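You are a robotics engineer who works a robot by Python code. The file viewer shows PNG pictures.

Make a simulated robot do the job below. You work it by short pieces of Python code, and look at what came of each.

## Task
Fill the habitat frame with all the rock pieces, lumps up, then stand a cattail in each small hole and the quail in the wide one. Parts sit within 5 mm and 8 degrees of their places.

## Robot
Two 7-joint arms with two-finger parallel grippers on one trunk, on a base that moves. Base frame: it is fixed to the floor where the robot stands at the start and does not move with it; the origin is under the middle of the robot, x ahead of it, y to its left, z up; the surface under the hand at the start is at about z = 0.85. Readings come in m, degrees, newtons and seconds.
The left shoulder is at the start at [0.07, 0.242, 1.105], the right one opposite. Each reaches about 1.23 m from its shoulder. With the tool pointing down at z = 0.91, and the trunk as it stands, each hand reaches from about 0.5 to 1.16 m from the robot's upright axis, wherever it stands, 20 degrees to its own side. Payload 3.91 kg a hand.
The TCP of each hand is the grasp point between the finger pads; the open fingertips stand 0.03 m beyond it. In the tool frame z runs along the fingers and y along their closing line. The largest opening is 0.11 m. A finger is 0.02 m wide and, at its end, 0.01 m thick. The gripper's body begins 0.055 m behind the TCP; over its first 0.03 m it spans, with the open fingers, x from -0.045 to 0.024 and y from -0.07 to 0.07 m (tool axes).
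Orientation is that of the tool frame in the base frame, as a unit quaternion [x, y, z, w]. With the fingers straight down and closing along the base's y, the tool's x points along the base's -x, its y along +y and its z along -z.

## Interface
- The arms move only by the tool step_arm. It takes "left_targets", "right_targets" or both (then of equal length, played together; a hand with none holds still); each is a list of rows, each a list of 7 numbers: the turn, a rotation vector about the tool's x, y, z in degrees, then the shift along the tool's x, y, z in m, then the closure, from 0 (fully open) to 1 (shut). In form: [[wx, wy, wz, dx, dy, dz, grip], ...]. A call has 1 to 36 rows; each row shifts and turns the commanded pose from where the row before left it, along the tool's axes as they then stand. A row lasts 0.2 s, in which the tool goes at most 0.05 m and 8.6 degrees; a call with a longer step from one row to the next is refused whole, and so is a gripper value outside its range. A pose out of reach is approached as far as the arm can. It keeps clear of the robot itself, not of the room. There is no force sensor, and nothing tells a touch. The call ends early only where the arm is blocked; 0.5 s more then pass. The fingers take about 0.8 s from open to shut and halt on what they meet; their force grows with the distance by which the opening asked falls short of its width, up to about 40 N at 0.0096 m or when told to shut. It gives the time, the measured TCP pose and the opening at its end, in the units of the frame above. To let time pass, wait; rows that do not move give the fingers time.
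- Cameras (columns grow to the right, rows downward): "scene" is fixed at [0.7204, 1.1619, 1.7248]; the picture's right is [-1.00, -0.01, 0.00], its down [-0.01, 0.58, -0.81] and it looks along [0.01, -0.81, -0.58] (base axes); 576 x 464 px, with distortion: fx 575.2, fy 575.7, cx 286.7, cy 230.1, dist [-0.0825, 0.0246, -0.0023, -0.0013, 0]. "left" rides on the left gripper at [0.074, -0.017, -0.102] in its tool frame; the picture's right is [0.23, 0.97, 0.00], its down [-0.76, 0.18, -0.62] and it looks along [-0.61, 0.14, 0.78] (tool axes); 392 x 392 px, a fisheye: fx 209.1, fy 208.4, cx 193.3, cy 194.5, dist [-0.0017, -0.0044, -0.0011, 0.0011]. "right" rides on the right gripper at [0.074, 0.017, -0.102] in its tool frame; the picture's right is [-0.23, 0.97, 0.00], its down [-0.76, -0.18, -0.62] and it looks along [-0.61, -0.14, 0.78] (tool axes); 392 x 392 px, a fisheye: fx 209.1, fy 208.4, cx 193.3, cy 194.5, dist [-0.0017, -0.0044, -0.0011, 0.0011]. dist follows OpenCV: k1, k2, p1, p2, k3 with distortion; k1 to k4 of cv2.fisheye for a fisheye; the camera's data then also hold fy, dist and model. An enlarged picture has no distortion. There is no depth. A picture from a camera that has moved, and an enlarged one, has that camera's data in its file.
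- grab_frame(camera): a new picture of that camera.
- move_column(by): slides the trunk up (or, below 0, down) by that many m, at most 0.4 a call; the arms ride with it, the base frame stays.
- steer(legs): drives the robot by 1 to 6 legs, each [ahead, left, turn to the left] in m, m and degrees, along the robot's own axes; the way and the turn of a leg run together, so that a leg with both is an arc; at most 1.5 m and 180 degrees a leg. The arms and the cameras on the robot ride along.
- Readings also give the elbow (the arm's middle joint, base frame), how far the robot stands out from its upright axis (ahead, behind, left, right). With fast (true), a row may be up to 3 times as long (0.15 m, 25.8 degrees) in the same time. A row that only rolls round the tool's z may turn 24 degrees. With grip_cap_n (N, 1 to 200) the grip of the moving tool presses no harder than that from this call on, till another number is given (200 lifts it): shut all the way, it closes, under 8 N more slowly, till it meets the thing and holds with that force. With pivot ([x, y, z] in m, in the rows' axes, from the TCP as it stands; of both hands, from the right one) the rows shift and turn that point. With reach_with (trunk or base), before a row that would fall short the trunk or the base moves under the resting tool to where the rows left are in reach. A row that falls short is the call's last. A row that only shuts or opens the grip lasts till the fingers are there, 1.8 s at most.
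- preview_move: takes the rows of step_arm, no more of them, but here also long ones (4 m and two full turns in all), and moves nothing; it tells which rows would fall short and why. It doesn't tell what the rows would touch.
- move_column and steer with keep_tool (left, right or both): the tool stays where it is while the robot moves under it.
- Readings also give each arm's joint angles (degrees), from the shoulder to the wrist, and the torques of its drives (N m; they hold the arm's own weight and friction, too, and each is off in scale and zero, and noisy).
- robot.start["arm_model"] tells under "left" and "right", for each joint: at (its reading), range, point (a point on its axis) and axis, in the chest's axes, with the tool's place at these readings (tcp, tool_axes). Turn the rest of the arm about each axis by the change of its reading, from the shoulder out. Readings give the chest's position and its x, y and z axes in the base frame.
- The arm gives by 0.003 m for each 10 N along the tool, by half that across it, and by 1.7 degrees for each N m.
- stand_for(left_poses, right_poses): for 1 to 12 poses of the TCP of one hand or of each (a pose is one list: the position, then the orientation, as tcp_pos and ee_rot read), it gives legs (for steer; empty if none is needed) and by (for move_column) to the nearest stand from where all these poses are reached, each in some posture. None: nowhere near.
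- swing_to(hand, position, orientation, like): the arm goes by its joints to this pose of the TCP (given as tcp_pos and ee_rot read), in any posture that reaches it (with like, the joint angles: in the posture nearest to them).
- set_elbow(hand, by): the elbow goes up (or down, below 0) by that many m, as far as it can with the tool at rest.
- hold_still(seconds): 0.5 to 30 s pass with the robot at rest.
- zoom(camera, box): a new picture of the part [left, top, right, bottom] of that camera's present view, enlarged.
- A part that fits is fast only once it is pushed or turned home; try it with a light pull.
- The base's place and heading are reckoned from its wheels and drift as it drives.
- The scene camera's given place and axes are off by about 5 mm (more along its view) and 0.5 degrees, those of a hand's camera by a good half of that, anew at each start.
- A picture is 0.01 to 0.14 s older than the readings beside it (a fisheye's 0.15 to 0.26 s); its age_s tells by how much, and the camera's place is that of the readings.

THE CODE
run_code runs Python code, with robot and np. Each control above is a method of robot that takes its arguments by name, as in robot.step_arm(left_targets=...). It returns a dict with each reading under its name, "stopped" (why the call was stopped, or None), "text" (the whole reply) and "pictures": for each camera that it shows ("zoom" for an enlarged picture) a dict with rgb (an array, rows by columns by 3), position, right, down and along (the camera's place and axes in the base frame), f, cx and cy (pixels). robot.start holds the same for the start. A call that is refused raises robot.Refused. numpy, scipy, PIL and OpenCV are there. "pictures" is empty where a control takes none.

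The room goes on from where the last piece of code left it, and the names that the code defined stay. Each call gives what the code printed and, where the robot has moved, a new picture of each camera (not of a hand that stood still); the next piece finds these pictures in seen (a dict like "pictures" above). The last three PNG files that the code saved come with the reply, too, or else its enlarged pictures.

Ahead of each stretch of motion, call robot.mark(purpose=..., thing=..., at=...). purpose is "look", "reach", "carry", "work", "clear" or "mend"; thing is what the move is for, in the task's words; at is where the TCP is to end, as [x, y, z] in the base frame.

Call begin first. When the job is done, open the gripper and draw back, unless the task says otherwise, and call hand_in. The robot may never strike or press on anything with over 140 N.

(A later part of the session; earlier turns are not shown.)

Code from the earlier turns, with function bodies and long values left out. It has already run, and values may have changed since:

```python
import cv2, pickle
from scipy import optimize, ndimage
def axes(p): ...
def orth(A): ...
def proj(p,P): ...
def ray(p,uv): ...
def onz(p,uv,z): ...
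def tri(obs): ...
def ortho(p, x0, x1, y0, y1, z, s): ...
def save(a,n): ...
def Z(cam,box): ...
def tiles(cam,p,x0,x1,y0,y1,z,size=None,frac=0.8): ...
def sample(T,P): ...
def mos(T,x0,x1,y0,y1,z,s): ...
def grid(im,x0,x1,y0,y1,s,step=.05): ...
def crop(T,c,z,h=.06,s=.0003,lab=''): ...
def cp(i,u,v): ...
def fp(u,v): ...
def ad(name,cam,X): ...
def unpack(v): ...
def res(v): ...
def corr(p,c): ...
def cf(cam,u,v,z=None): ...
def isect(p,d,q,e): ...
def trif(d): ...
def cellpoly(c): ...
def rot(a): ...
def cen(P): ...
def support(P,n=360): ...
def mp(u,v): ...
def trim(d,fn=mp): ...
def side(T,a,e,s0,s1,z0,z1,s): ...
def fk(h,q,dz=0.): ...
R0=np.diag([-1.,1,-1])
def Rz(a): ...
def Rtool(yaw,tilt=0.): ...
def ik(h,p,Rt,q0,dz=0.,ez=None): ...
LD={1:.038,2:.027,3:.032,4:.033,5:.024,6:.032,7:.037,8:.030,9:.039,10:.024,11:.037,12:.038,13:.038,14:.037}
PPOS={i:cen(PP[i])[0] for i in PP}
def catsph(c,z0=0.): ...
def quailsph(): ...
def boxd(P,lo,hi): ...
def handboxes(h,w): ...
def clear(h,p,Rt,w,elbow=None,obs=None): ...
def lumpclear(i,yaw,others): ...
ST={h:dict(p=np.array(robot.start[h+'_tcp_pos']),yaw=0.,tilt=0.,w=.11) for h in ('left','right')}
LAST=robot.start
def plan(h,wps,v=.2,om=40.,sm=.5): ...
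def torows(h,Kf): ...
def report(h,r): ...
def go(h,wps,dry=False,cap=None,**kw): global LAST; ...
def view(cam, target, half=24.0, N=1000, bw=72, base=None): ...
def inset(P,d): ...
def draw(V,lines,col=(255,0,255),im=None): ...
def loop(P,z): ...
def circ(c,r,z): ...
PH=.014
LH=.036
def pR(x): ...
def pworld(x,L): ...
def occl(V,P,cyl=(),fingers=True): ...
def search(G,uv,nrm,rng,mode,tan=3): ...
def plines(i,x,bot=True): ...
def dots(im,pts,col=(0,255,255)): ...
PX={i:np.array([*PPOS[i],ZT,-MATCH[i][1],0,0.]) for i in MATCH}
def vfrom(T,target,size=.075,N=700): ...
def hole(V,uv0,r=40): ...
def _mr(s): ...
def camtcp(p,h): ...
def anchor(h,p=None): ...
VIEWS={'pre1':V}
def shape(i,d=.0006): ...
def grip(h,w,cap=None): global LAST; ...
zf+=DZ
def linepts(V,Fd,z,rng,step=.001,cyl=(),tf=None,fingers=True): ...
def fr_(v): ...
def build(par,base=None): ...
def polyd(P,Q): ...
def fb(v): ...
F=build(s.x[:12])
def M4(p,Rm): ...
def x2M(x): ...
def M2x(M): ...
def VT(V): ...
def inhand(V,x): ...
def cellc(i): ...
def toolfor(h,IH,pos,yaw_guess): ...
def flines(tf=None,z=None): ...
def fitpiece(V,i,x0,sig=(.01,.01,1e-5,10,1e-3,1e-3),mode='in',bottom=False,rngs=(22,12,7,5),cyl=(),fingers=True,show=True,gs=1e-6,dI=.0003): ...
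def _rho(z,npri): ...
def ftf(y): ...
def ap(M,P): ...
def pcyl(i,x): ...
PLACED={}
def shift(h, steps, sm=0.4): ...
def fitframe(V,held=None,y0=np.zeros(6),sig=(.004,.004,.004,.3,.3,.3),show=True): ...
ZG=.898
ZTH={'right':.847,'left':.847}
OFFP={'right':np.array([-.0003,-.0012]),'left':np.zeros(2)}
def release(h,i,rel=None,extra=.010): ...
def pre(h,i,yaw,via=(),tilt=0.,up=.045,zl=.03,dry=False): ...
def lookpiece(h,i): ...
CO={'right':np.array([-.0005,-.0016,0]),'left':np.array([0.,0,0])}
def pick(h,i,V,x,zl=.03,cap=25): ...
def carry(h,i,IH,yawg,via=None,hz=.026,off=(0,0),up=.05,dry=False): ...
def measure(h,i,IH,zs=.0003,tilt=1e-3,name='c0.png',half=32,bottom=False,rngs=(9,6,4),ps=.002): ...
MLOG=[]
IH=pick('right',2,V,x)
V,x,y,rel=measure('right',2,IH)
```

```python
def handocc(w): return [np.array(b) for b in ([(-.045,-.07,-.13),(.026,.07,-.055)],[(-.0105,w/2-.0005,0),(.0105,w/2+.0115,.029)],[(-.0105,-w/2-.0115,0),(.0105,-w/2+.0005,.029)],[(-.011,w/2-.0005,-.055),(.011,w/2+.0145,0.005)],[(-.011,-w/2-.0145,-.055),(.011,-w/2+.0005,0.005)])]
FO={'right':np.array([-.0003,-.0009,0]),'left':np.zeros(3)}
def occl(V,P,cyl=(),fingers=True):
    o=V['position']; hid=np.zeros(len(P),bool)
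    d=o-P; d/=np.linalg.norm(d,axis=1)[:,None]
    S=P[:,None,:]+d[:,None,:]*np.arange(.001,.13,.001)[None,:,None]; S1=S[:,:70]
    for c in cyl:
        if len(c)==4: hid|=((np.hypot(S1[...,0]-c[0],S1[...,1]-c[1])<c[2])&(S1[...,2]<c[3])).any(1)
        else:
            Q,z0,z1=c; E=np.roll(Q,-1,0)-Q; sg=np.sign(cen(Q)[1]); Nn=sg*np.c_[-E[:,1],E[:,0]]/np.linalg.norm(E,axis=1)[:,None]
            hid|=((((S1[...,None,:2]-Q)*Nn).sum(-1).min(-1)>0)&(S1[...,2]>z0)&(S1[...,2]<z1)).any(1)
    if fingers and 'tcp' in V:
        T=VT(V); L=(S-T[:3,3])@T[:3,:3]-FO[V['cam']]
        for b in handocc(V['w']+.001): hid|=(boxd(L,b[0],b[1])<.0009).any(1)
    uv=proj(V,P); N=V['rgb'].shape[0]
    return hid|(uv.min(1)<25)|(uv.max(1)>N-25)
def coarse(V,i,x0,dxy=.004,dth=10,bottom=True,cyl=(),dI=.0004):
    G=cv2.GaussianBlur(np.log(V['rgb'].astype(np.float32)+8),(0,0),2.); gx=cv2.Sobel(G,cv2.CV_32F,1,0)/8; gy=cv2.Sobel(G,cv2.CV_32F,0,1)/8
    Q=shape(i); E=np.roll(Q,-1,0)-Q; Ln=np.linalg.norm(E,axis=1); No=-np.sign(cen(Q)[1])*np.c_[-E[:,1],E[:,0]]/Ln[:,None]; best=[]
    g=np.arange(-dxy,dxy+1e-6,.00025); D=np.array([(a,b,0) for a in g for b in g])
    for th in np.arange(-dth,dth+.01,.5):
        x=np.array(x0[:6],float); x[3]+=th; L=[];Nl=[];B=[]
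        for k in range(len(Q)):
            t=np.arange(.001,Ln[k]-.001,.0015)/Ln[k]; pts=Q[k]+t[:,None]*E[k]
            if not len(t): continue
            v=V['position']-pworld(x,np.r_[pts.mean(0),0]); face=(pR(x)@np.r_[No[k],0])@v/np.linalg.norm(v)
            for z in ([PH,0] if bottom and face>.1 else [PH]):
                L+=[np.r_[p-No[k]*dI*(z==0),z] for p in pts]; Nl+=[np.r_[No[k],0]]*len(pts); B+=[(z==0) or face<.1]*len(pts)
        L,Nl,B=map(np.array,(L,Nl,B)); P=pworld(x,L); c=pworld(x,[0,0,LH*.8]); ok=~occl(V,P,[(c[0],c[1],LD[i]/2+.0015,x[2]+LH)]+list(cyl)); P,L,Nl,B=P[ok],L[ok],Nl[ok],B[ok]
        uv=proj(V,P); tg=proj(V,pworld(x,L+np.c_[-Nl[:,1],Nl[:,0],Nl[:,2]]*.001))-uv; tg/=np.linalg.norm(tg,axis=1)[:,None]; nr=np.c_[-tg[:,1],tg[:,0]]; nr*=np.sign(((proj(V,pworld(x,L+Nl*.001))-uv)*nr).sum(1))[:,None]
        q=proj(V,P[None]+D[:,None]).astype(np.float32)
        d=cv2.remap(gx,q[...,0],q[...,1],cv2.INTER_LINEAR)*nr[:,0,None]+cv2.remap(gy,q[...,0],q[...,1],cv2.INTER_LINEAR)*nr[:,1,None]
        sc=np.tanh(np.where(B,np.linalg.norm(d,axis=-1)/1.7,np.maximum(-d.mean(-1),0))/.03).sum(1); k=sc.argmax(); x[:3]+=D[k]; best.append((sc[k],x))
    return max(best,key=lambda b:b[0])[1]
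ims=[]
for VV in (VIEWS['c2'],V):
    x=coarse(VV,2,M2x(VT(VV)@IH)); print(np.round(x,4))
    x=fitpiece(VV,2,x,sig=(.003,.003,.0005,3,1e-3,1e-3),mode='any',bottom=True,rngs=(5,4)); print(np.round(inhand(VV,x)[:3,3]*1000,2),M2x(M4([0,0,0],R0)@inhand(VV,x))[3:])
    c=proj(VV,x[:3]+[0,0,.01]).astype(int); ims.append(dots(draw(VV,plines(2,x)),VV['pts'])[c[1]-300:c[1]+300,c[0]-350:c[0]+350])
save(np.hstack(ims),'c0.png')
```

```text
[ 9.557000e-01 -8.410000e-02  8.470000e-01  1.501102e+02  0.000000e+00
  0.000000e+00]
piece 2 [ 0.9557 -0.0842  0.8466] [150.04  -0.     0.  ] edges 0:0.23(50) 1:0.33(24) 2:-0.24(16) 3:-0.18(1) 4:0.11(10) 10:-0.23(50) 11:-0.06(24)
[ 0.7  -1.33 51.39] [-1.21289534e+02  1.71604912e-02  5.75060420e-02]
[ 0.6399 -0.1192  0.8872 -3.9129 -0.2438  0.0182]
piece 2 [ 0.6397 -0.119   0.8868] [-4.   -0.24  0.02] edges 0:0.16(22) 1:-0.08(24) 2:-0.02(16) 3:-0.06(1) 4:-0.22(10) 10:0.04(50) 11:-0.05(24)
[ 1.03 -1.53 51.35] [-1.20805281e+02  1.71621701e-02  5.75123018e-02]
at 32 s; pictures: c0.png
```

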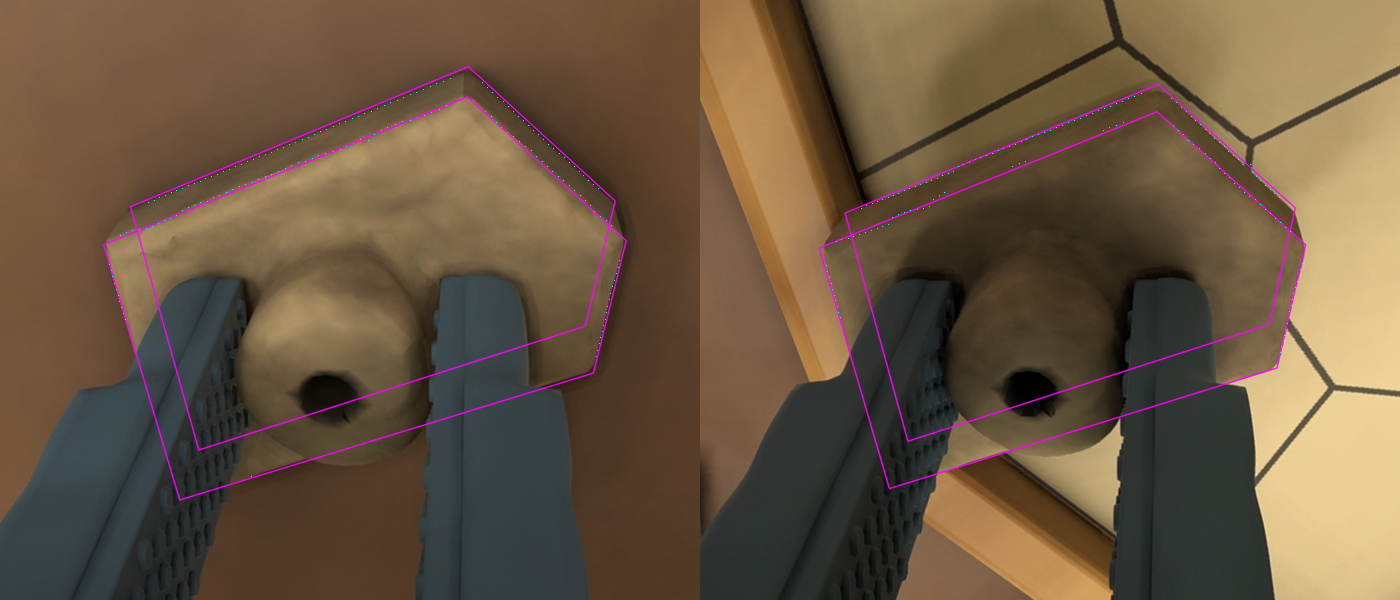

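```python
def pick(h,i,V,x,zl=.03,cap=25):
    s=ST[h]; T=VT(V); Rt=Rtool(s['yaw'],s['tilt']); d=x[:3]-T[:3,3]
    lat=d-Rz(s['yaw'])@R0@CO[h]+Rt[:,2]*[-1,-1,0]*.022; g=s['p']+[lat[0],lat[1],-zl]
    robot.mark(purpose='reach',thing='rock piece',at=g.tolist())
    go(h,[dict(p=g,v=.06)],sm=.4); z1=[LAST[h+'_tcp_pos'][2],g[2]]
    V=view(h,x[:3]+[0,0,.018],half=22,N=900); z1.append(VT(V)[2,3]); VIEWS['g%d'%i]=V
    x1=coarse(V,i,np.r_[x[:2],VT(V)[2,3]-np.mean(z1)+ZTH[h],x[3:]],dxy=.005,dth=1); x1=fitpiece(V,i,x1,sig=(.003,.003,.001,3,1e-3,1e-3),mode='any',bottom=True,rngs=(5,4))
    save(dots(draw(V,plines(i,x1)),V['pts'])[100:800,50:850],'c1.png')
    assert V['good']>55 and np.linalg.norm(x1[:2]-x[:2])<.006,'piece not found'
    I1=inhand(V,x1); grip(h,0.,cap=cap); assert abs(LAST[h+'_width']-LD[i])<.008
    V=view(h,x[:3]+[0,0,.018],half=22,N=900); z1+=[VT(V)[2,3],LAST[h+'_tcp_pos'][2]]; VIEWS['c%d'%i]=V
    T=VT(V); x0=M2x(T@I1); x0[2]=T[2,3]-(np.mean(z1)-ZTH[h])
    x2=fitpiece(V,i,coarse(V,i,x0,dxy=.004,dth=12),sig=(.003,.003,.0005,3,1e-3,1e-3),mode='any',bottom=True,rngs=(5,4)); IH=inhand(V,x2); print('z',np.round(z1,4),'in hand',np.round(IH[:3,3]*1000,2))
    save(dots(draw(V,plines(i,x2)),V['pts'])[150:750,100:800],'c1.png'); return IH
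def measure(h,i,IH,zs=.0003,tilt=1e-3,name='c0.png',half=32,bottom=True,rngs=(4,3),ps=.001,V=None,co=False,ths=1.):
    V=V or view(h,ST[h]['p']-[0,0,.05],half=half,N=1300); x=M2x(VT(V)@IH)
    if co: x=coarse(V,i,x,dxy=.002,dth=4,bottom=bottom)
    x=fitpiece(V,i,x,sig=(ps,ps,zs,ths,tilt,tilt),mode='any',bottom=bottom,rngs=rngs)
    y=fitframe(V,(i,x)); M=ftf(y); rel=M2x(np.linalg.inv(M)@x2M(x)); rel[:3]=(rel[:3]-np.r_[cellc(i),zf])*1000
    pm=ST[h]['p']; tw=(np.linalg.inv(M)@VT(V))[:3,3]
    print('in hand',np.round(inhand(V,x)[:3,3]*1000,2),'REL mm',np.round(rel[:3],2),'deg',np.round(rel[3:],2),'tcp(map)-aim',np.round((tw-pm)*1000,2))
    im=draw(V,flines(lambda P:ap(M,P)),(0,255,0),draw(V,plines(i,x,bottom)))
    save(dots(im,V['pts'])[150:1000,150:1150],name); MLOG.append((h,i,dict(ST[h]),tw,y,rel))
    return V,x,y,rel
IH=inhand(V,x); V,x,y,rel=measure('right',2,IH,V=V); IH=inhand(V,x)
d=np.array([-1.6,-1.2])-rel[:2]
shift('right',[(*d,-6,-rel[3],.03),(*d,1.5-rel[2],-rel[3],.04)])
V,x,y,rel=measure('right',2,IH,bottom=False)
```

```text
piece 2 [ 0.6397 -0.119   0.8867] [-4.03 -0.24  0.02] edges 0:0.08(16) 1:-0.07(24) 2:-0.01(16) 3:-0.03(1) 4:-0.18(10) 10:0.04(50) 11:-0.06(24)
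frame mm [ 0.7   2.14 -3.83] deg [-0.14 -0.17  0.25] n 433 15 res px 0.15
in hand [ 1.   -1.54 51.45] REL mm [-3.43 -3.51 27.15] deg [-4.28 -0.1   0.19] tcp(map)-aim [-2.1  -4.41  2.61]
right t 32.9 stopped None pos [0.64, -0.1156, 0.9152] err mm [-1.7 -1.1  1.4] rot err [-0.27 -0.24  0.08] w 0.0254 
  q [94.0, 44.2, -94.3, 121.5, -89.0, 87.2, 136.1] elbow [0.48, -0.5934, 1.135] chest [0.0111, -0.0004, 1.1069] tq [51.09, 0.81, 20.87, 0.3, 0.44, -0.39, 0.43]
piece 2 [ 0.6425 -0.1153  0.8624] [ 0.32 -0.29 -0.23] edges 0:0.12(42) 1:-0.08(24) 2:0.01(16) 3:-0.04(1) 4:-0.04(10)
frame mm [ 0.52  2.76 -3.15] deg [ 0.25 -0.66  0.14] n 348 13 res px 0.26
in hand [ 1.02 -1.5  51.46] REL mm [-0.69 -0.26  1.09] deg [ 0.18 -0.54  0.43] tcp(map)-aim [-0.96 -3.17  2.22]
at 33 s; pictures: scene, right, c0.png
```

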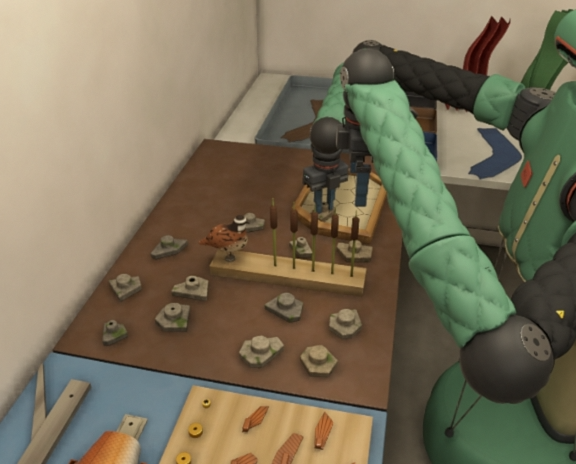

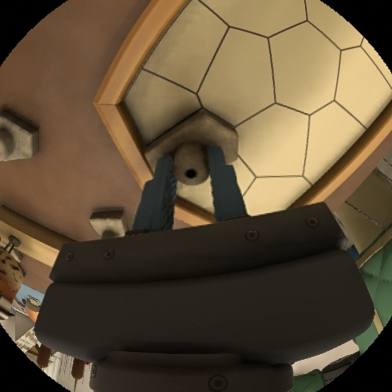

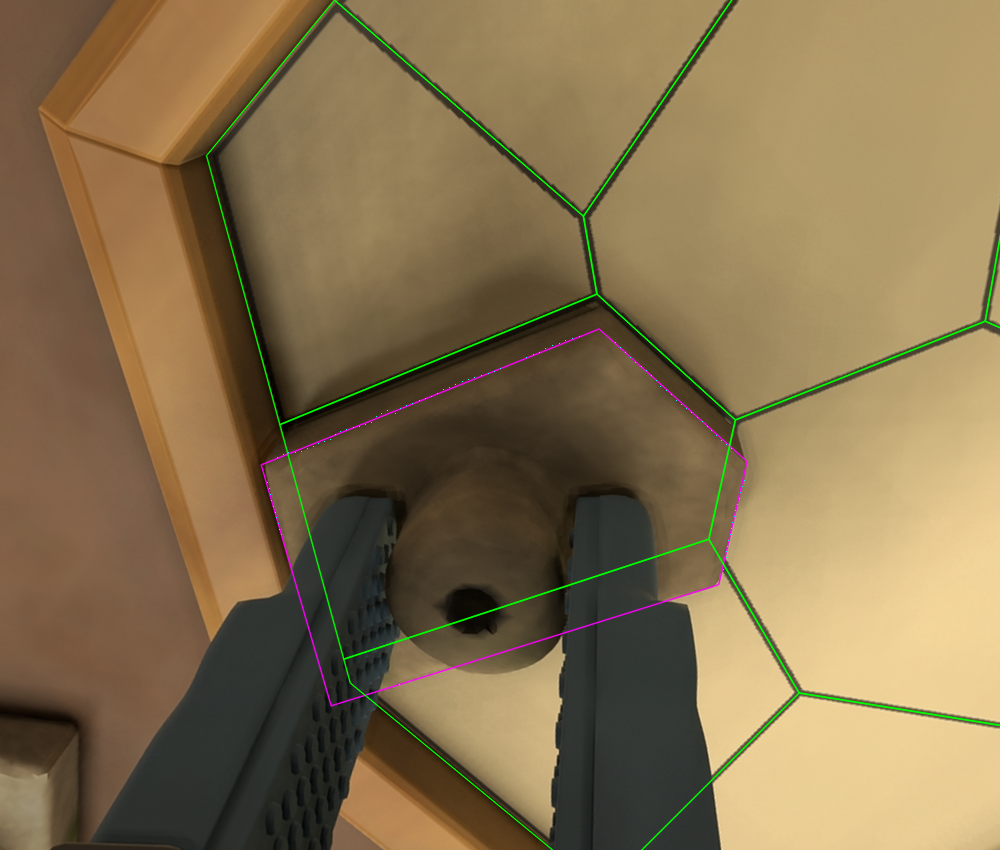

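```python
def pcyl(i,x,m=.002): c=pworld(x,[0,0,LH*.8]); Q=shape(i,-m); return [(c[0],c[1],LD[i]/2+.003,x[2]+LH+.001),(pworld(x,np.c_[Q,np.zeros(len(Q))])[:,:2],x[2]-.001,x[2]+PH+.001)]
V,x,y,rel=measure('right',2,IH,bottom=False,V=V)
d=np.array([.4,.3])-rel[:2]
shift('right',[(*d,-rel[2]-.6,-rel[3],.005)])
V,x,y,rel=measure('right',2,IH,bottom=False)
```

```text
piece 2 [ 0.6425 -0.1153  0.8624] [ 0.32 -0.29 -0.23] edges 0:0.12(42) 1:-0.08(24) 2:0.01(16) 3:-0.04(1) 4:-0.04(10)
frame mm [ 0.55  2.75 -3.1 ] deg [ 0.23 -0.65  0.14] n 344 13 res px 0.28
in hand [ 1.02 -1.5  51.46] REL mm [-0.72 -0.26  1.07] deg [ 0.18 -0.52  0.42] tcp(map)-aim [-1.   -3.19  2.2 ]
right t 34.0 stopped None pos [0.6409, -0.1163, 0.9134] err mm [-1.9 -2.4  1.3] rot err [-0.04  0.16  0.01] w 0.0254 
  q [93.9, 44.3, -94.2, 121.2, -88.7, 87.1, 136.0] elbow [0.4789, -0.5968, 1.1343] chest [0.0096, 0.0008, 1.1064] tq [50.19, 1.66, 17.81, -0.86, -0.71, -0.17, 0.35]
piece 2 [ 0.6435 -0.1156  0.8625] [-0.33 -0.03  0.06] edges 0:0.08(44) 1:-0.08(24) 2:0.04(16) 3:0.13(1) 4:-0.02(10)
frame mm [ 0.83  2.72 -1.19] deg [ 0.3  -0.51 -0.31] n 337 13 res px 0.26
in hand [ 1.1  -1.51 51.44] REL mm [-0.57 -0.07 -0.62] deg [-0.02 -0.33  0.57] tcp(map)-aim [-1.88 -3.68  2.16]
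at 34 s; pictures: scene, c0.png
```

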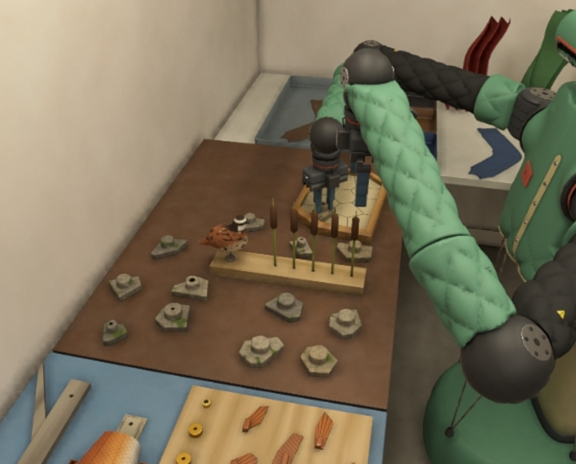

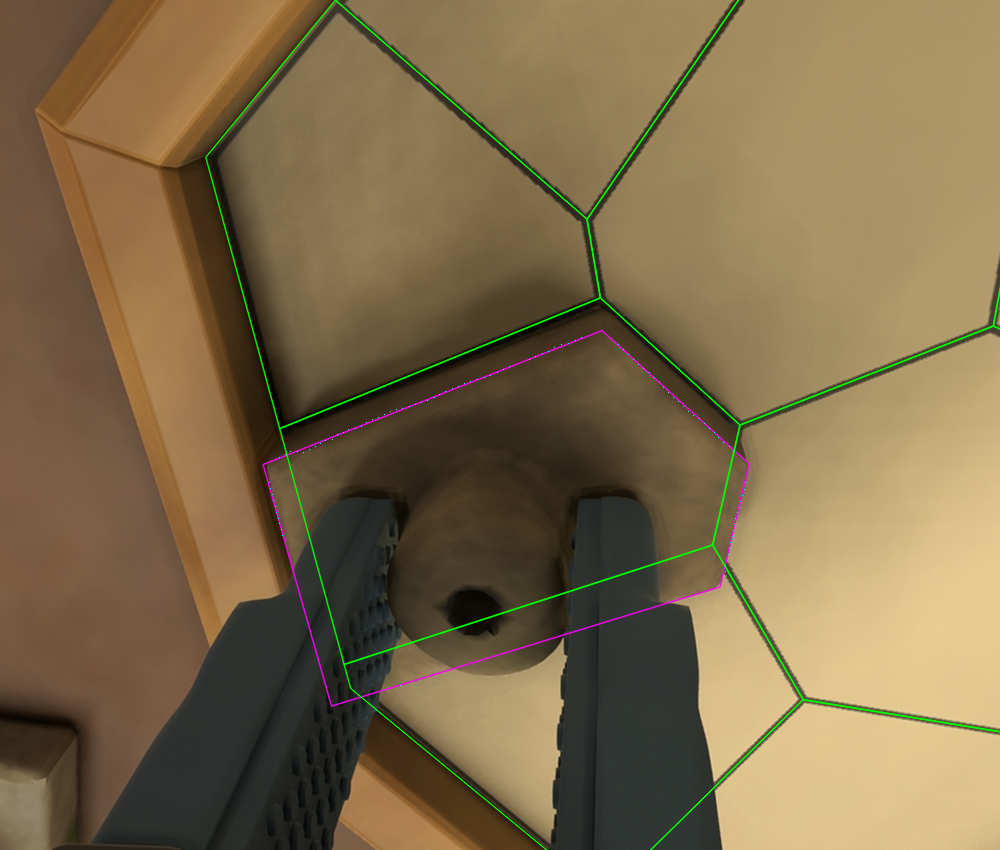

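```python
_Z=Z; ZP=[]
def Z(cam,box):
    r=robot.zoom(camera=cam,box=[int(b) for b in box]); p=r['pictures']['zoom']; ZP.append((p['position'],p['along'],r['text'][-60:])); return p
V2,x,y,rel=measure('right',2,IH,bottom=False)
print(len(ZP),np.ptp([a[0] for a in ZP],axis=0),np.ptp([a[1] for a in ZP],axis=0),ZP[0][2],V['position'],V2['position'])
def lres(V,y,held):
    M=ftf(y); o=linepts(V,F,zf,9,cyl=pcyl(*held),tf=lambda P:ap(M,P))
    for e,(P,m,nr) in o.items():
        r=((proj(V,ap(M,P))-m)*nr).sum(1); print(e,len(P),np.round(r[[0,len(r)//2,-1]],1),end=';')
lres(V2,y,(2,x))
```

```text
piece 2 [ 0.6435 -0.1156  0.8625] [-0.34 -0.03  0.06] edges 0:0.07(43) 1:-0.07(24) 2:0.04(16) 3:0.14(1) 4:-0.02(11)
frame mm [ 0.7   2.76 -1.39] deg [ 0.36 -0.55 -0.33] n 338 13 res px 0.35
in hand [ 1.1  -1.51 51.44] REL mm [-0.46 -0.1  -0.55] deg [-0.01 -0.39  0.62] tcp(map)-aim [-1.74 -3.65  2.23]
25 [0. 0. 0.] [0. 0. 0.] 1.93 times; it has an f, cx and cy of its own [ 0.6649 -0.1879  1.0159] [ 0.6649 -0.1879  1.0159]
('B12', 'f') 12 [ 0.5 -0.2  0.3];('B14', 'e') 18 [0.6 0.4 0.1];('B2', 'a') 37 [-0.5 -0.4 -1.5];('a', 'b') 8 [1.6 1.8 1.8];('a', 'j') 49 [0.1 1.5 2.6];('c', 'h') 34 [-0.5 -0.3 -0.3];('d', 'e') 24 [-0.2  0.   0.1];('e', 'f') 46 [ 0.3 -0.1 -0.4];('f', 'g') 25 [-0.1 -0.2  0.4];('g', 'h') 20 [-0.4 -0.2 -0.3];('h', 'i') 48 [0.8 1.4 0.2];('i', 'j') 12 [-1.3 -1.5 -1.3];('i', 'k') 5 [ 1.9 -3.1  2. ];
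at 34 s; pictures: c0.png
```

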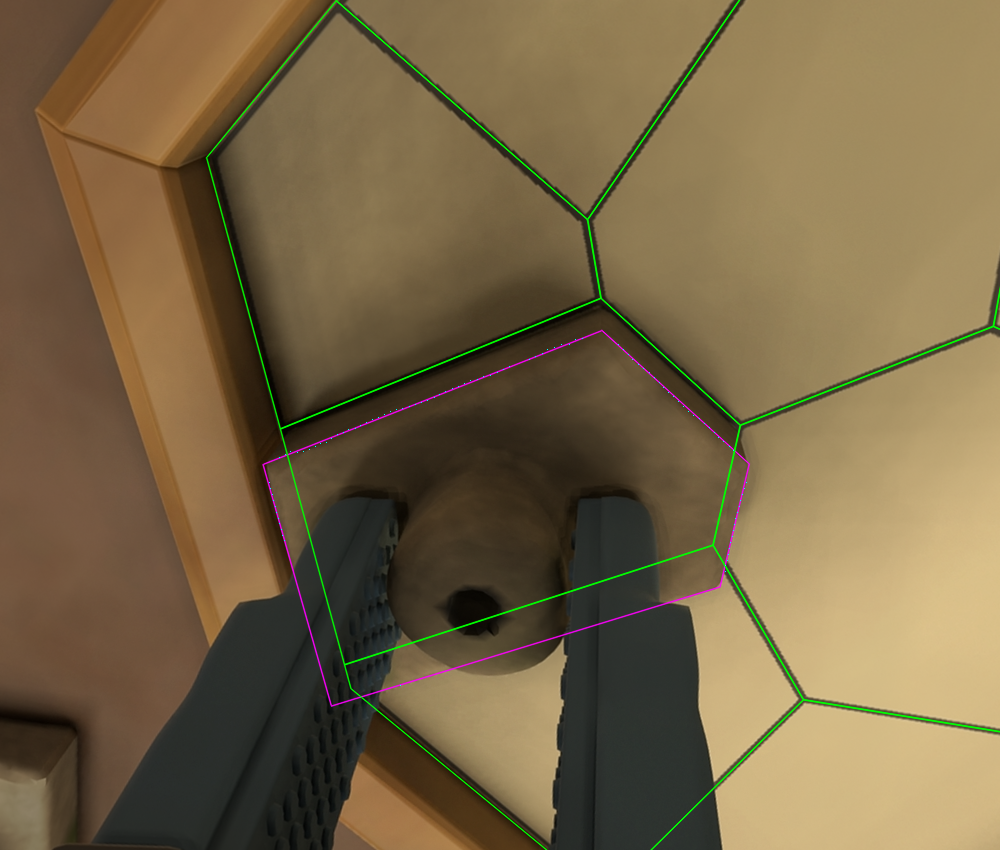

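```python
def warp(z,V,sl):
    U,W_=np.meshgrid(np.arange(sl[0],sl[2]),np.arange(sl[1],sl[3])); P=V['position']+ray(V,np.stack([U,W_],-1)).reshape(U.shape+(3,)); u=proj(z,P).astype(np.float32)
    return cv2.remap(z['rgb'],u[...,0],u[...,1],cv2.INTER_CUBIC)
pb=robot.grab_frame(camera='right')['pictures']['right']
for nm in ('a','j','h','e'):
    X=ap(ftf(y),np.r_[F[nm],zf]); u=proj(pb,X); c=proj(V2,X).astype(int); sl=[c[0]-40,c[1]-40,c[0]+40,c[1]+40]; out=[]
    zs_=[Z('right',np.clip([u[0]-b,u[1]-b,u[0]+b,u[1]+b],0,392)) for b in (16,30,45,70)]+[pb,V2]
    ims=[warp(z,V2,sl).mean(-1).astype(np.float32) for z in zs_]
    for z,im in zip(zs_,ims):
        w=cv2.findTransformECC(cv2.GaussianBlur(ims[0],(0,0),2),cv2.GaussianBlur(im,(0,0),2),np.eye(2,3,dtype=np.float32),cv2.MOTION_TRANSLATION)[1]; out.append((round(z['f']),np.round(w[:,2],2).tolist()))
    print(nm,np.round(u),out)
save(cv2.resize(dots(draw(V2,flines(lambda P:ap(ftf(y),P)),(0,255,0)),V2['fpts'],(255,0,0))[:700],None,fx=1.2,fy=1.2),'c0.png')
```

```text
a [197.  94.] [(1462, [-0.0, -0.0]), (1031, [-0.03999999910593033, -0.05000000074505806]), (665, [-0.28999999165534973, -0.3199999928474426]), (393, [-0.44999998807907104, -0.5600000023841858]), (209, [-2.25, -3.0899999141693115]), (1040, [-0.07999999821186066, -0.20000000298023224])]
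j [231.  25.] [(1045, [0.0, 0.0]), (598, [-0.4000000059604645, -0.5699999928474426]), (482, [-0.25, -0.30000001192092896]), (351, [-0.30000001192092896, -0.6600000262260437]), (209, [-2.0999999046325684, -2.740000009536743]), (1040, [-9.579999923706055, -1.0])]
h [277. 103.] [(1462, [-0.0, 0.0]), (892, [-0.05000000074505806, -0.20999999344348907]), (567, [-0.019999999552965164, -0.14000000059604645]), (317, [-0.36000001430511475, -0.7900000214576721]), (209, [-2.3499999046325684, -3.1700000762939453]), (1040, [-0.25999999046325684, -0.4099999964237213])]
e [257. 178.] [(1462, [0.0, 0.0]), (1200, [0.1599999964237213, 0.18000000715255737]), (781, [-0.25999999046325684, -0.3100000023841858]), (471, [-0.4399999976158142, -0.5600000023841858]), (209, [-2.5299999713897705, -3.9700000286102295]), (1040, [-0.3100000023841858, -0.23999999463558197])]
at 34 s; pictures: c0.png
```

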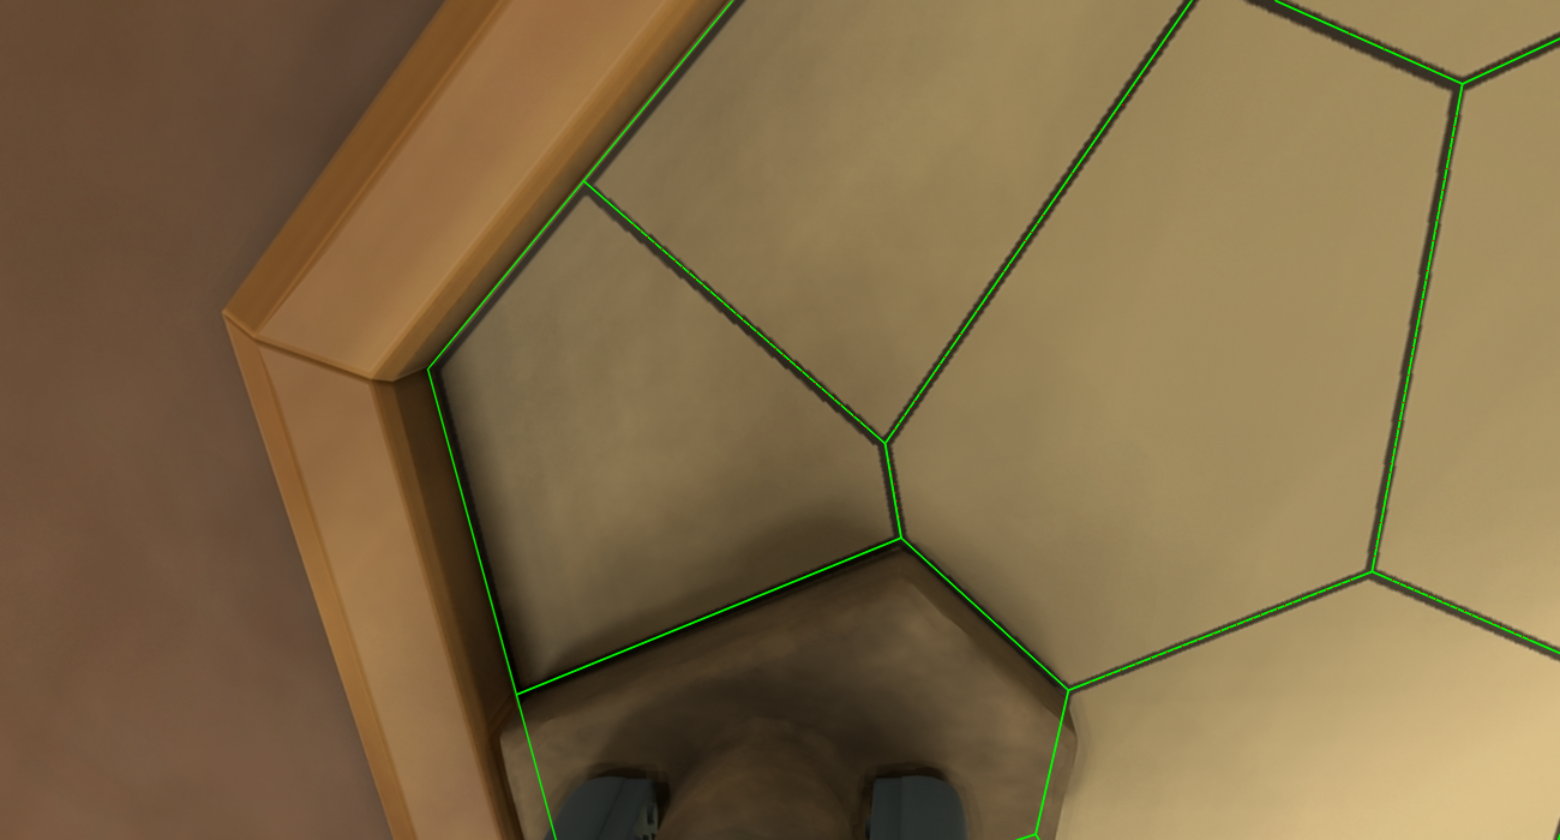

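```python
def Z(cam,box):
    p=dict(robot.zoom(camera=cam,box=[int(b) for b in box])['pictures']['zoom']); p['cx']-=.5; p['cy']-=.5; return p
def lookpiece(h,i):
    V=view(h,np.r_[PPOS[i],.865],half=21,N=900); x0=PX[i].copy(); x0[2]=ZTH[h]
    x=fitpiece(V,i,coarse(V,i,x0,dxy=.007,dth=3),sig=(.003,.003,.0015,3,1e-3,1e-3),mode='any',bottom=True,rngs=(5,4)); VIEWS['pre%d'%i]=V
    d=x[:3]-VT(V)[:3,3]; print('piece minus tcp mm',np.round(d*1000,1),'map diff',np.round((x[:2]-PPOS[i])*1000,1))
    save(dots(draw(V,plines(i,x)),V['pts'])[150:750,100:800],'c0.png'); return V,x
FV=[(VIEWS['h1'],1,M2x(VT(VIEWS['h1'])@M4([-.001,-.0018,.0511],R0@Rz(89))),dict()),(V2,2,x,dict(PLACED))]
release('right',2,rel)
OFFP['right']=np.array([-.0005,-.0005])
yaw=-262
Kf=plan('right',[dict(p=ST['right']['p']+[0,0,.045],v=.12),dict(p=np.r_[PPOS[5],.963],yaw=yaw,w=.044),dict(p=np.r_[PPOS[5],.928],v=.08)])
print([round(clear('right',k[:3],Rtool(k[3]),k[5],(.55,-.48,1.13))[0],3) for k in Kf])
V,x=pre('right',5,yaw)
```

```text
right t 34.8 stopped None pos [0.642, -0.1155, 0.9151] err mm [-0.8 -1.6  3. ] rot err [ 0.    0.   -0.05] w 0.0352 
  q [93.9, 44.3, -94.2, 121.2, -88.8, 87.1, 136.1] elbow [0.4789, -0.5968, 1.1343] chest [0.0096, 0.0006, 1.1064] tq [46.83, 1.33, 16.59, 0.54, 0.05, -0.29, 0.43]
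[np.float64(0.157), np.float64(0.157), np.float64(0.151), np.float64(0.132), np.float64(0.104), np.float64(0.072), np.float64(0.046), np.float64(0.033), np.float64(0.031), np.float64(0.031), np.float64(0.031)]
rows 11 clear [0.032 0.348] every row is in reach
right t 37.4 stopped None pos [0.6989, 0.0177, 0.9263] err mm [-1.  -0.4 -1.7] rot err [-0.1   0.24  0.11] w 0.0433 
  q [94.8, 28.5, -93.9, 108.2, -86.9, 87.2, 161.3] elbow [0.5626, -0.468, 1.1464] chest [0.0093, 0.0021, 1.1071] tq [61.23, 2.23, 21.91, -0.06, 0.33, -0.22, 0.42]
piece 5 [0.7    0.0216 0.8463] [-145.48   -0.     -0.  ] edges 0:0.15(51) 1:-0.18(28) 2:0.18(28) 3:0.05(39) 13:-0.12(39)
piece minus tcp mm [  0.7   3.9 -80.9] map diff [-0.4  3. ]
at 37 s; pictures: scene, right, c0.png
```

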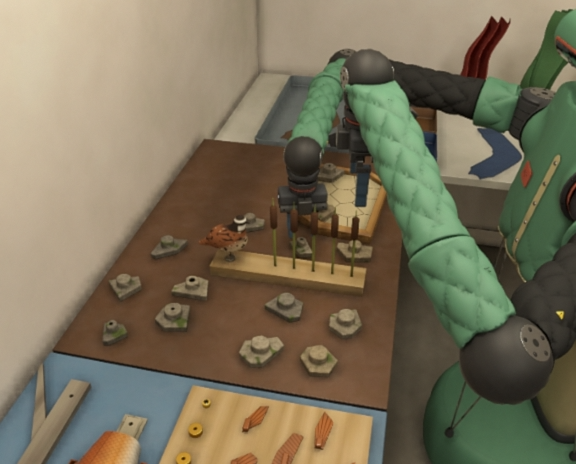

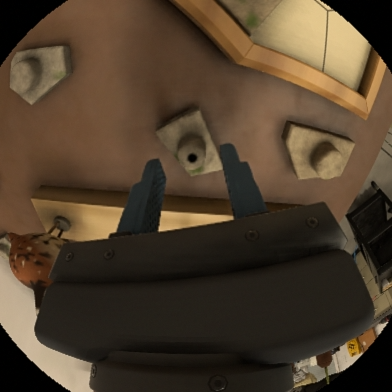

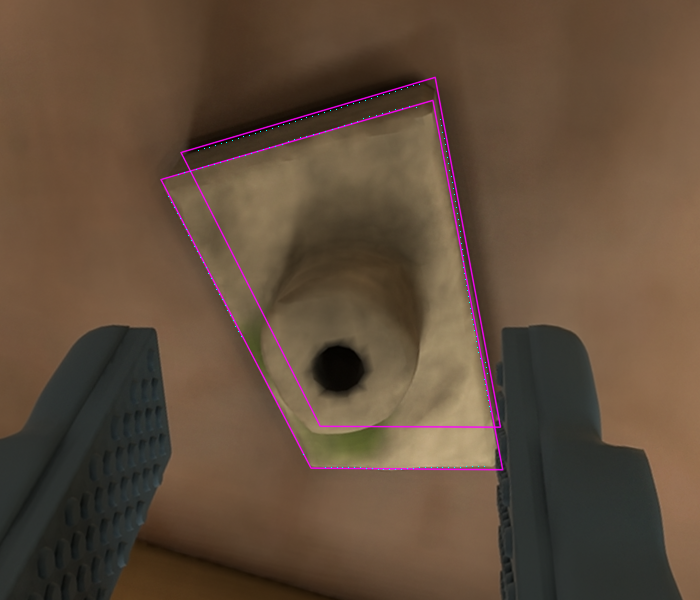

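```python
CO['right']=np.array([-.0012,-.0015,0])
IH=pick('right',5,V,x)
s=ST['right']['p']
carry('right',5,IH,-116,via=[dict(p=[.69,-.07,.985],yaw=-235)],off=(-1.5,.5))
V,x,y,rel=measure('right',5,IH,co=True); FV.append((V,5,x,dict(PLACED)))
r=robot.hold_still(seconds=1.0); LAST=r
V,x,y,rel=measure('right',5,IH,co=True)
```

```text
right t 38.6 stopped None pos [0.6986, 0.02, 0.8976] err mm [-0.7 -0.6 -0.4] rot err [-0.17  0.15  0.03] w 0.0434 
  q [93.0, 28.2, -94.9, 108.1, -89.0, 85.8, 161.6] elbow [0.5619, -0.466, 1.1314] chest [0.0093, 0.0019, 1.1072] tq [56.3, 1.73, 19.74, 0.32, 0.53, -0.38, 0.48]
piece 5 [0.6999 0.0214 0.847 ] [-144.84   -0.     -0.  ] edges 0:0.13(41) 1:-0.54(20) 2:0.28(24) 3:0.11(39) 13:-0.18(39)
right t 40.1 stopped None pos [0.6988, 0.0204, 0.8978] err mm [-0.5 -0.2 -0.2] rot err [-0.26  0.23  0.03] w 0.0229 
  q [93.0, 28.1, -95.0, 107.9, -89.0, 85.9, 161.5] elbow [0.5597, -0.4634, 1.1279] chest [0.009, 0.002, 1.1071] tq [56.66, 1.52, 19.47, 0.83, 0.55, -0.18, 0.44]
piece 5 [0.6995 0.0215 0.8477] [-1.4473e+02 -1.2000e-01  5.0000e-02] edges 0:0.01(22) 1:0.31(3) 2:0.01(10) 3:0.11(39) 13:-0.10(39)
z [0.8976 0.898  0.8991 0.8988 0.8978] in hand [-1.86 -1.44 51.13]
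rows 27 clear [0.029 0.302] every row is in reach
right t 46.4 stopped None pos [0.6692, -0.196, 0.9368] err mm [-0.7 -1.8 -2.8] rot err [-0.12  0.2   0.08] w 0.0225 
  q [91.8, 51.5, -89.4, 119.1, -88.4, 91.3, 4.8] elbow [0.4333, -0.6394, 1.1219] chest [0.0105, 0.0001, 1.1076] tq [50.38, 2.0, 21.91, 0.25, 0.29, -0.16, 0.47]
piece 5 [ 0.6671 -0.1979  0.8857] [-0.02 -0.3   0.46] edges 0:-0.03(22) 1:0.29(3) 2:-0.06(11) 3:0.09(39) 13:-0.09(39)
frame mm [-2.61  0.03 -1.72] deg [0.25 0.13 0.23] n 305 12 res px 0.10
in hand [-1.83 -1.52 51.13] REL mm [ 0.47 -2.51 24.16] deg [-0.25 -0.55  0.33] tcp(map)-aim [ 2.11 -2.71 -0.85]
piece 5 [ 0.6672 -0.1978  0.886 ] [-0.02 -0.29  0.46] edges 0:-0.02(22) 1:0.30(3) 2:-0.06(11) 3:0.10(39) 13:-0.09(39)
frame mm [-2.55 -1.02 -0.96] deg [0.28 0.07 0.22] n 309 13 res px 0.11
in hand [-1.83 -1.52 51.13] REL mm [ 0.53 -1.3  23.69] deg [-0.24 -0.57  0.39] tcp(map)-aim [ 2.23 -1.48 -1.32]
at 47 s; pictures: scene, right, c1.png, c0.png
```

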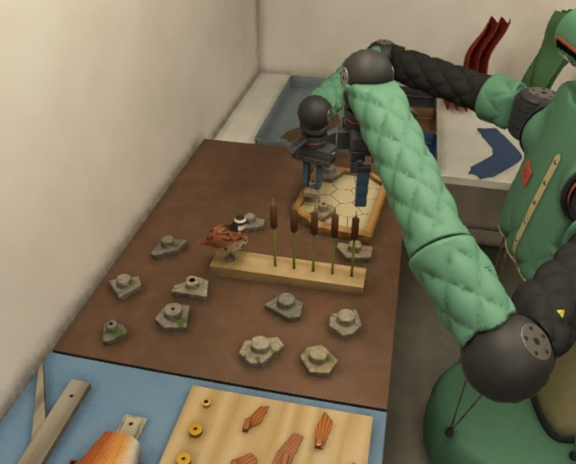

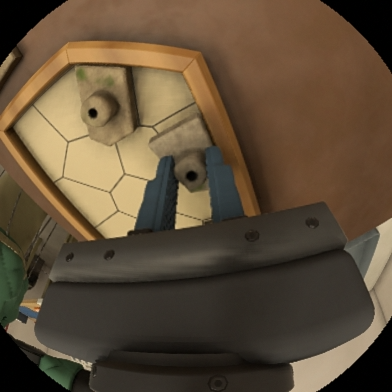

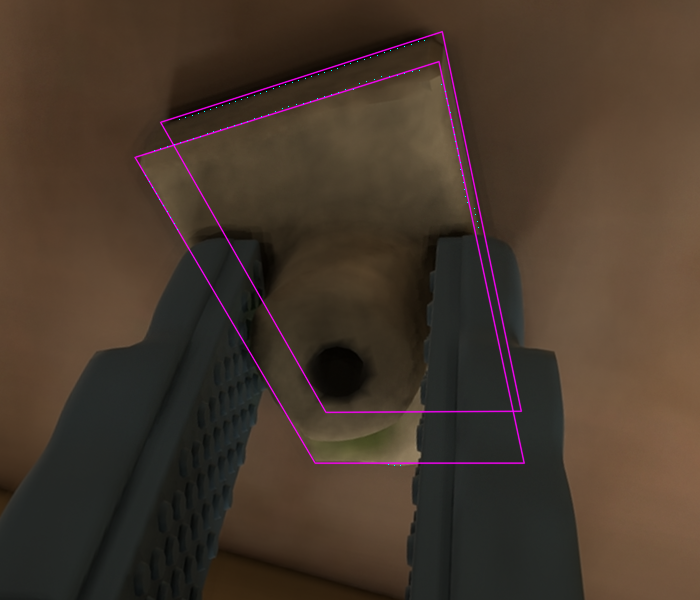

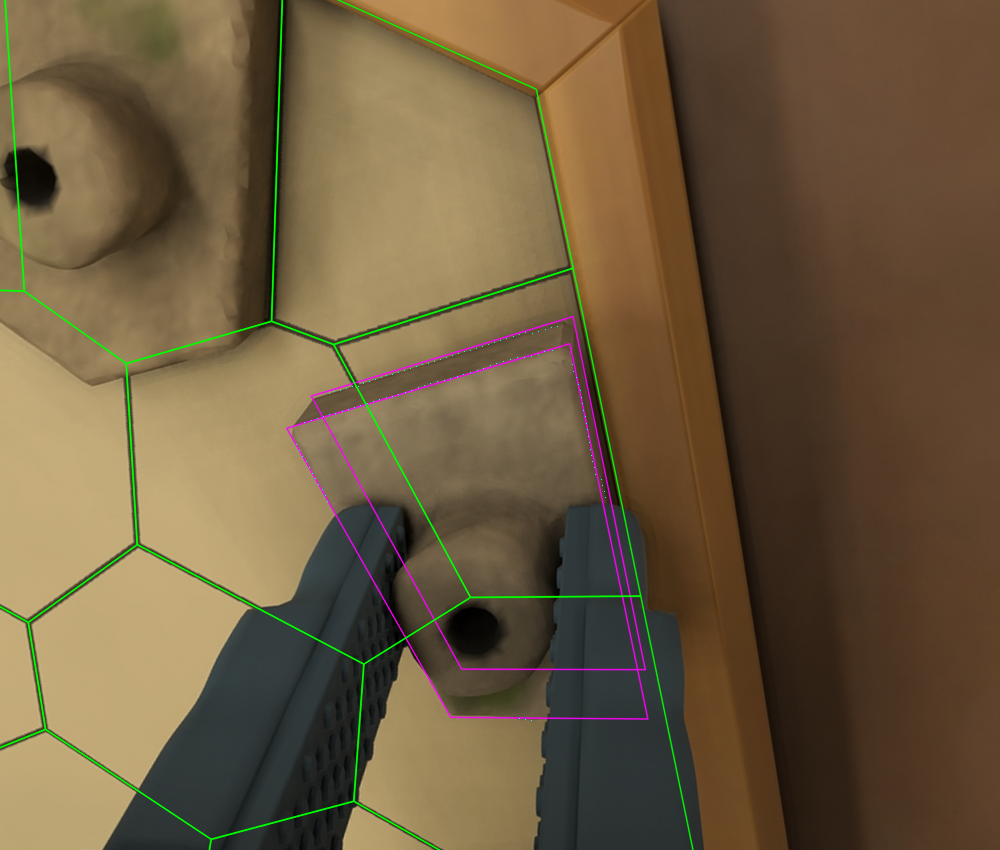

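```python
def shift(h,steps,sm=.4,settle=.6):
    s=ST[h]; W=[dict(p=s['p']+np.array(a[:3])/1000,yaw=s['yaw']+a[3],v=a[4]) for a in steps]
    return go(h,W+([dict(t=settle)] if settle else []),sm=sm)
IH=inhand(V,x); d=np.array([-.95,.3])-rel[:2]
shift('right',[(*d,-4,-rel[3],.02),(*d,1.2-rel[2],-rel[3],.03)])
V,x,y,rel=measure('right',5,IH,bottom=False); FV.append((V,5,x,dict(PLACED)))
```

```text
right t 49.5 stopped None pos [0.669, -0.1942, 0.9151] err mm [ 0.6 -1.6 -2. ] rot err [-0.12  0.2  -0.17] w 0.0225 
  q [90.3, 51.4, -90.5, 119.2, -90.3, 89.8, 5.0] elbow [0.4353, -0.6414, 1.1138] chest [0.0087, 0.0003, 1.1122] tq [51.13, 1.73, 21.85, 0.9, 0.45, -0.13, 0.36]
piece 5 [ 0.6658 -0.1952  0.8646] [ 0.06 -0.33  0.39] edges 0:0.05(22) 1:0.40(3) 2:0.07(11) 3:0.01(39)
frame mm [-2.9  -0.14 -0.53] deg [0.27 0.03 0.29] n 194 9 res px 0.08
in hand [-1.68 -1.42 51.02] REL mm [-0.57  0.23  1.8 ] deg [-0.23 -0.6   0.36] tcp(map)-aim [ 2.42 -1.61 -0.83]
at 50 s; pictures: scene, right, c0.png
```

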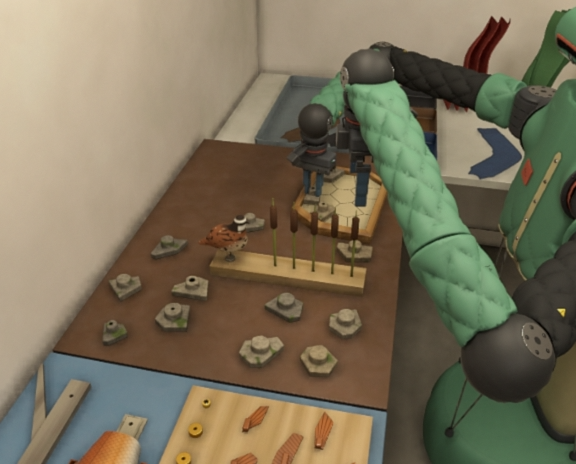

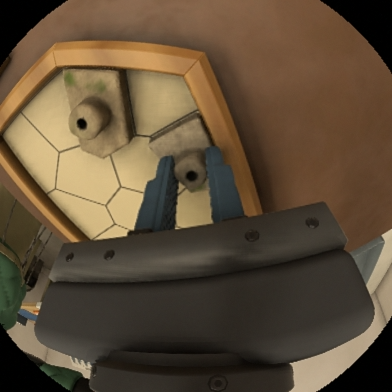

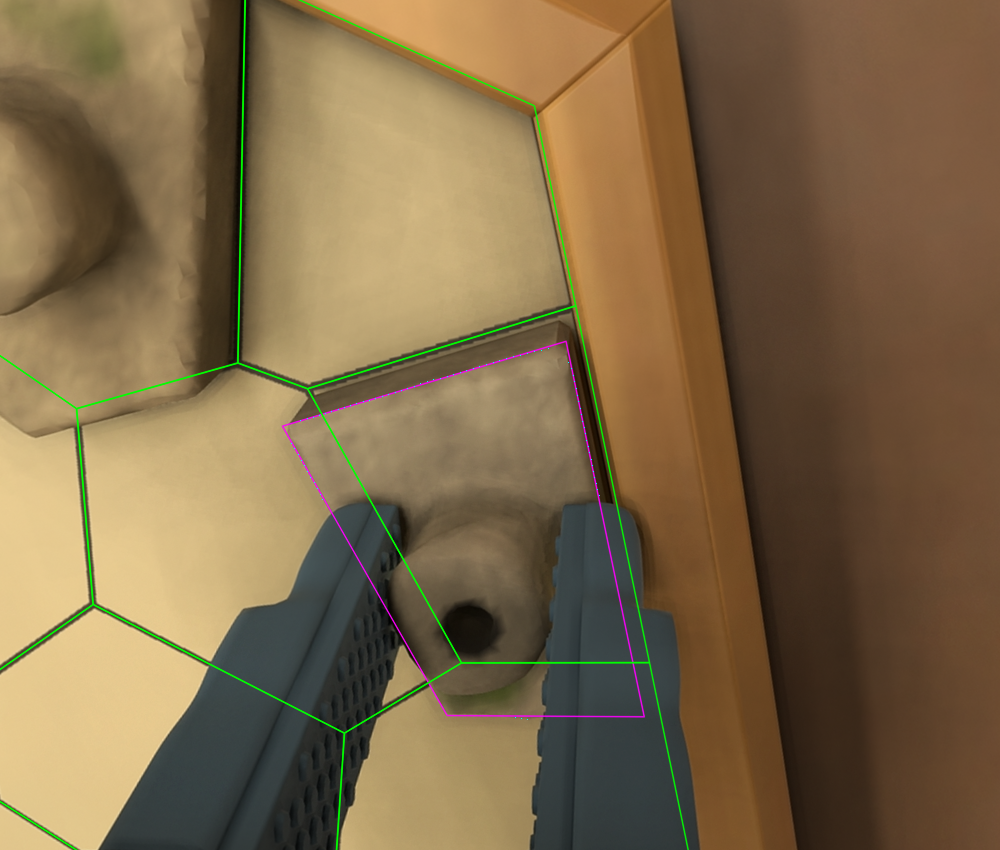

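```python
def setdown(h,i,IH,rel,tgt=(0,0),press=.4,yawt=0.):
    d=np.array(tgt)-rel[:2]; shift(h,[(*d,.8-rel[2],yawt-rel[3],.006),(*d,-rel[2]-press,yawt-rel[3],.006)],settle=.3)
    V,x,y,rel=measure(h,i,IH,bottom=False,name='c2.png'); return rel
rel=setdown('right',5,IH,rel,(.1,0))
assert np.abs(rel[:3]).max()<1.0
release('right',5,rel)
yaw=-100
Kf=plan('right',[dict(p=ST['right']['p']+[0,0,.045],v=.12),dict(p=[.86,-.10,1.0]),dict(p=np.r_[PPOS[4],.963],yaw=yaw,w=.053),dict(p=np.r_[PPOS[4],.928],v=.08)])
print([np.round(clear('right',k[:3],Rtool(k[3]),k[5],(.6,-.28,1.12)),3).tolist() for k in Kf])
print(robot.preview_move(right_targets=torows('right',Kf))['text'])
```

```text
right t 50.9 stopped None pos [0.6697, -0.193, 0.916] err mm [ 0.7 -0.2  1.1] rot err [-0.06  0.1   0.02] w 0.0225 
  q [90.2, 51.4, -90.4, 119.2, -90.5, 89.6, 4.5] elbow [0.4353, -0.6414, 1.1138] chest [0.0084, 0.0003, 1.1122] tq [49.69, 2.48, 21.87, 1.37, 0.36, -0.28, 0.5]
piece 5 [ 0.6663 -0.1949  0.8638] [ 0.4  -0.18  0.31] edges 0:0.02(22) 1:0.34(4) 2:0.04(11) 3:0.01(39)
frame mm [-2.04 -0.05 -0.2 ] deg [ 0.4  -0.    0.17] n 185 9 res px 0.08
in hand [-1.7  -1.46 51.03] REL mm [-0.89  0.6   0.56] deg [ 0.24 -0.58  0.31] tcp(map)-aim [ 1.43 -1.01  0.15]
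right t 51.7 stopped None pos [0.6698, -0.1929, 0.9157] err mm [ 0.8 -0.1  0.8] rot err [0.04 0.16 0.02] w 0.0327 
  q [90.1, 51.4, -90.4, 119.2, -90.5, 89.6, 4.5] elbow [0.4387, -0.6421, 1.1113] chest [0.0085, 0.0003, 1.1122] tq [48.68, 1.55, 20.13, 0.59, 0.58, -0.17, 0.4]
[[0.208, 0.339], [0.208, 0.339], [0.202, 0.332], [0.189, 0.313], [0.174, 0.285], [0.158, 0.254], [0.145, 0.224], [0.14, 0.194], [0.136, 0.166], [0.113, 0.139], [0.091, 0.114], [0.076, 0.088], [0.069, 0.063], [0.062, 0.042], [0.062, 0.029], [0.061, 0.026], [0.058, 0.026], [0.057, 0.026]]
every row is in reach
at 52 s; pictures: scene, right, c2.png
```

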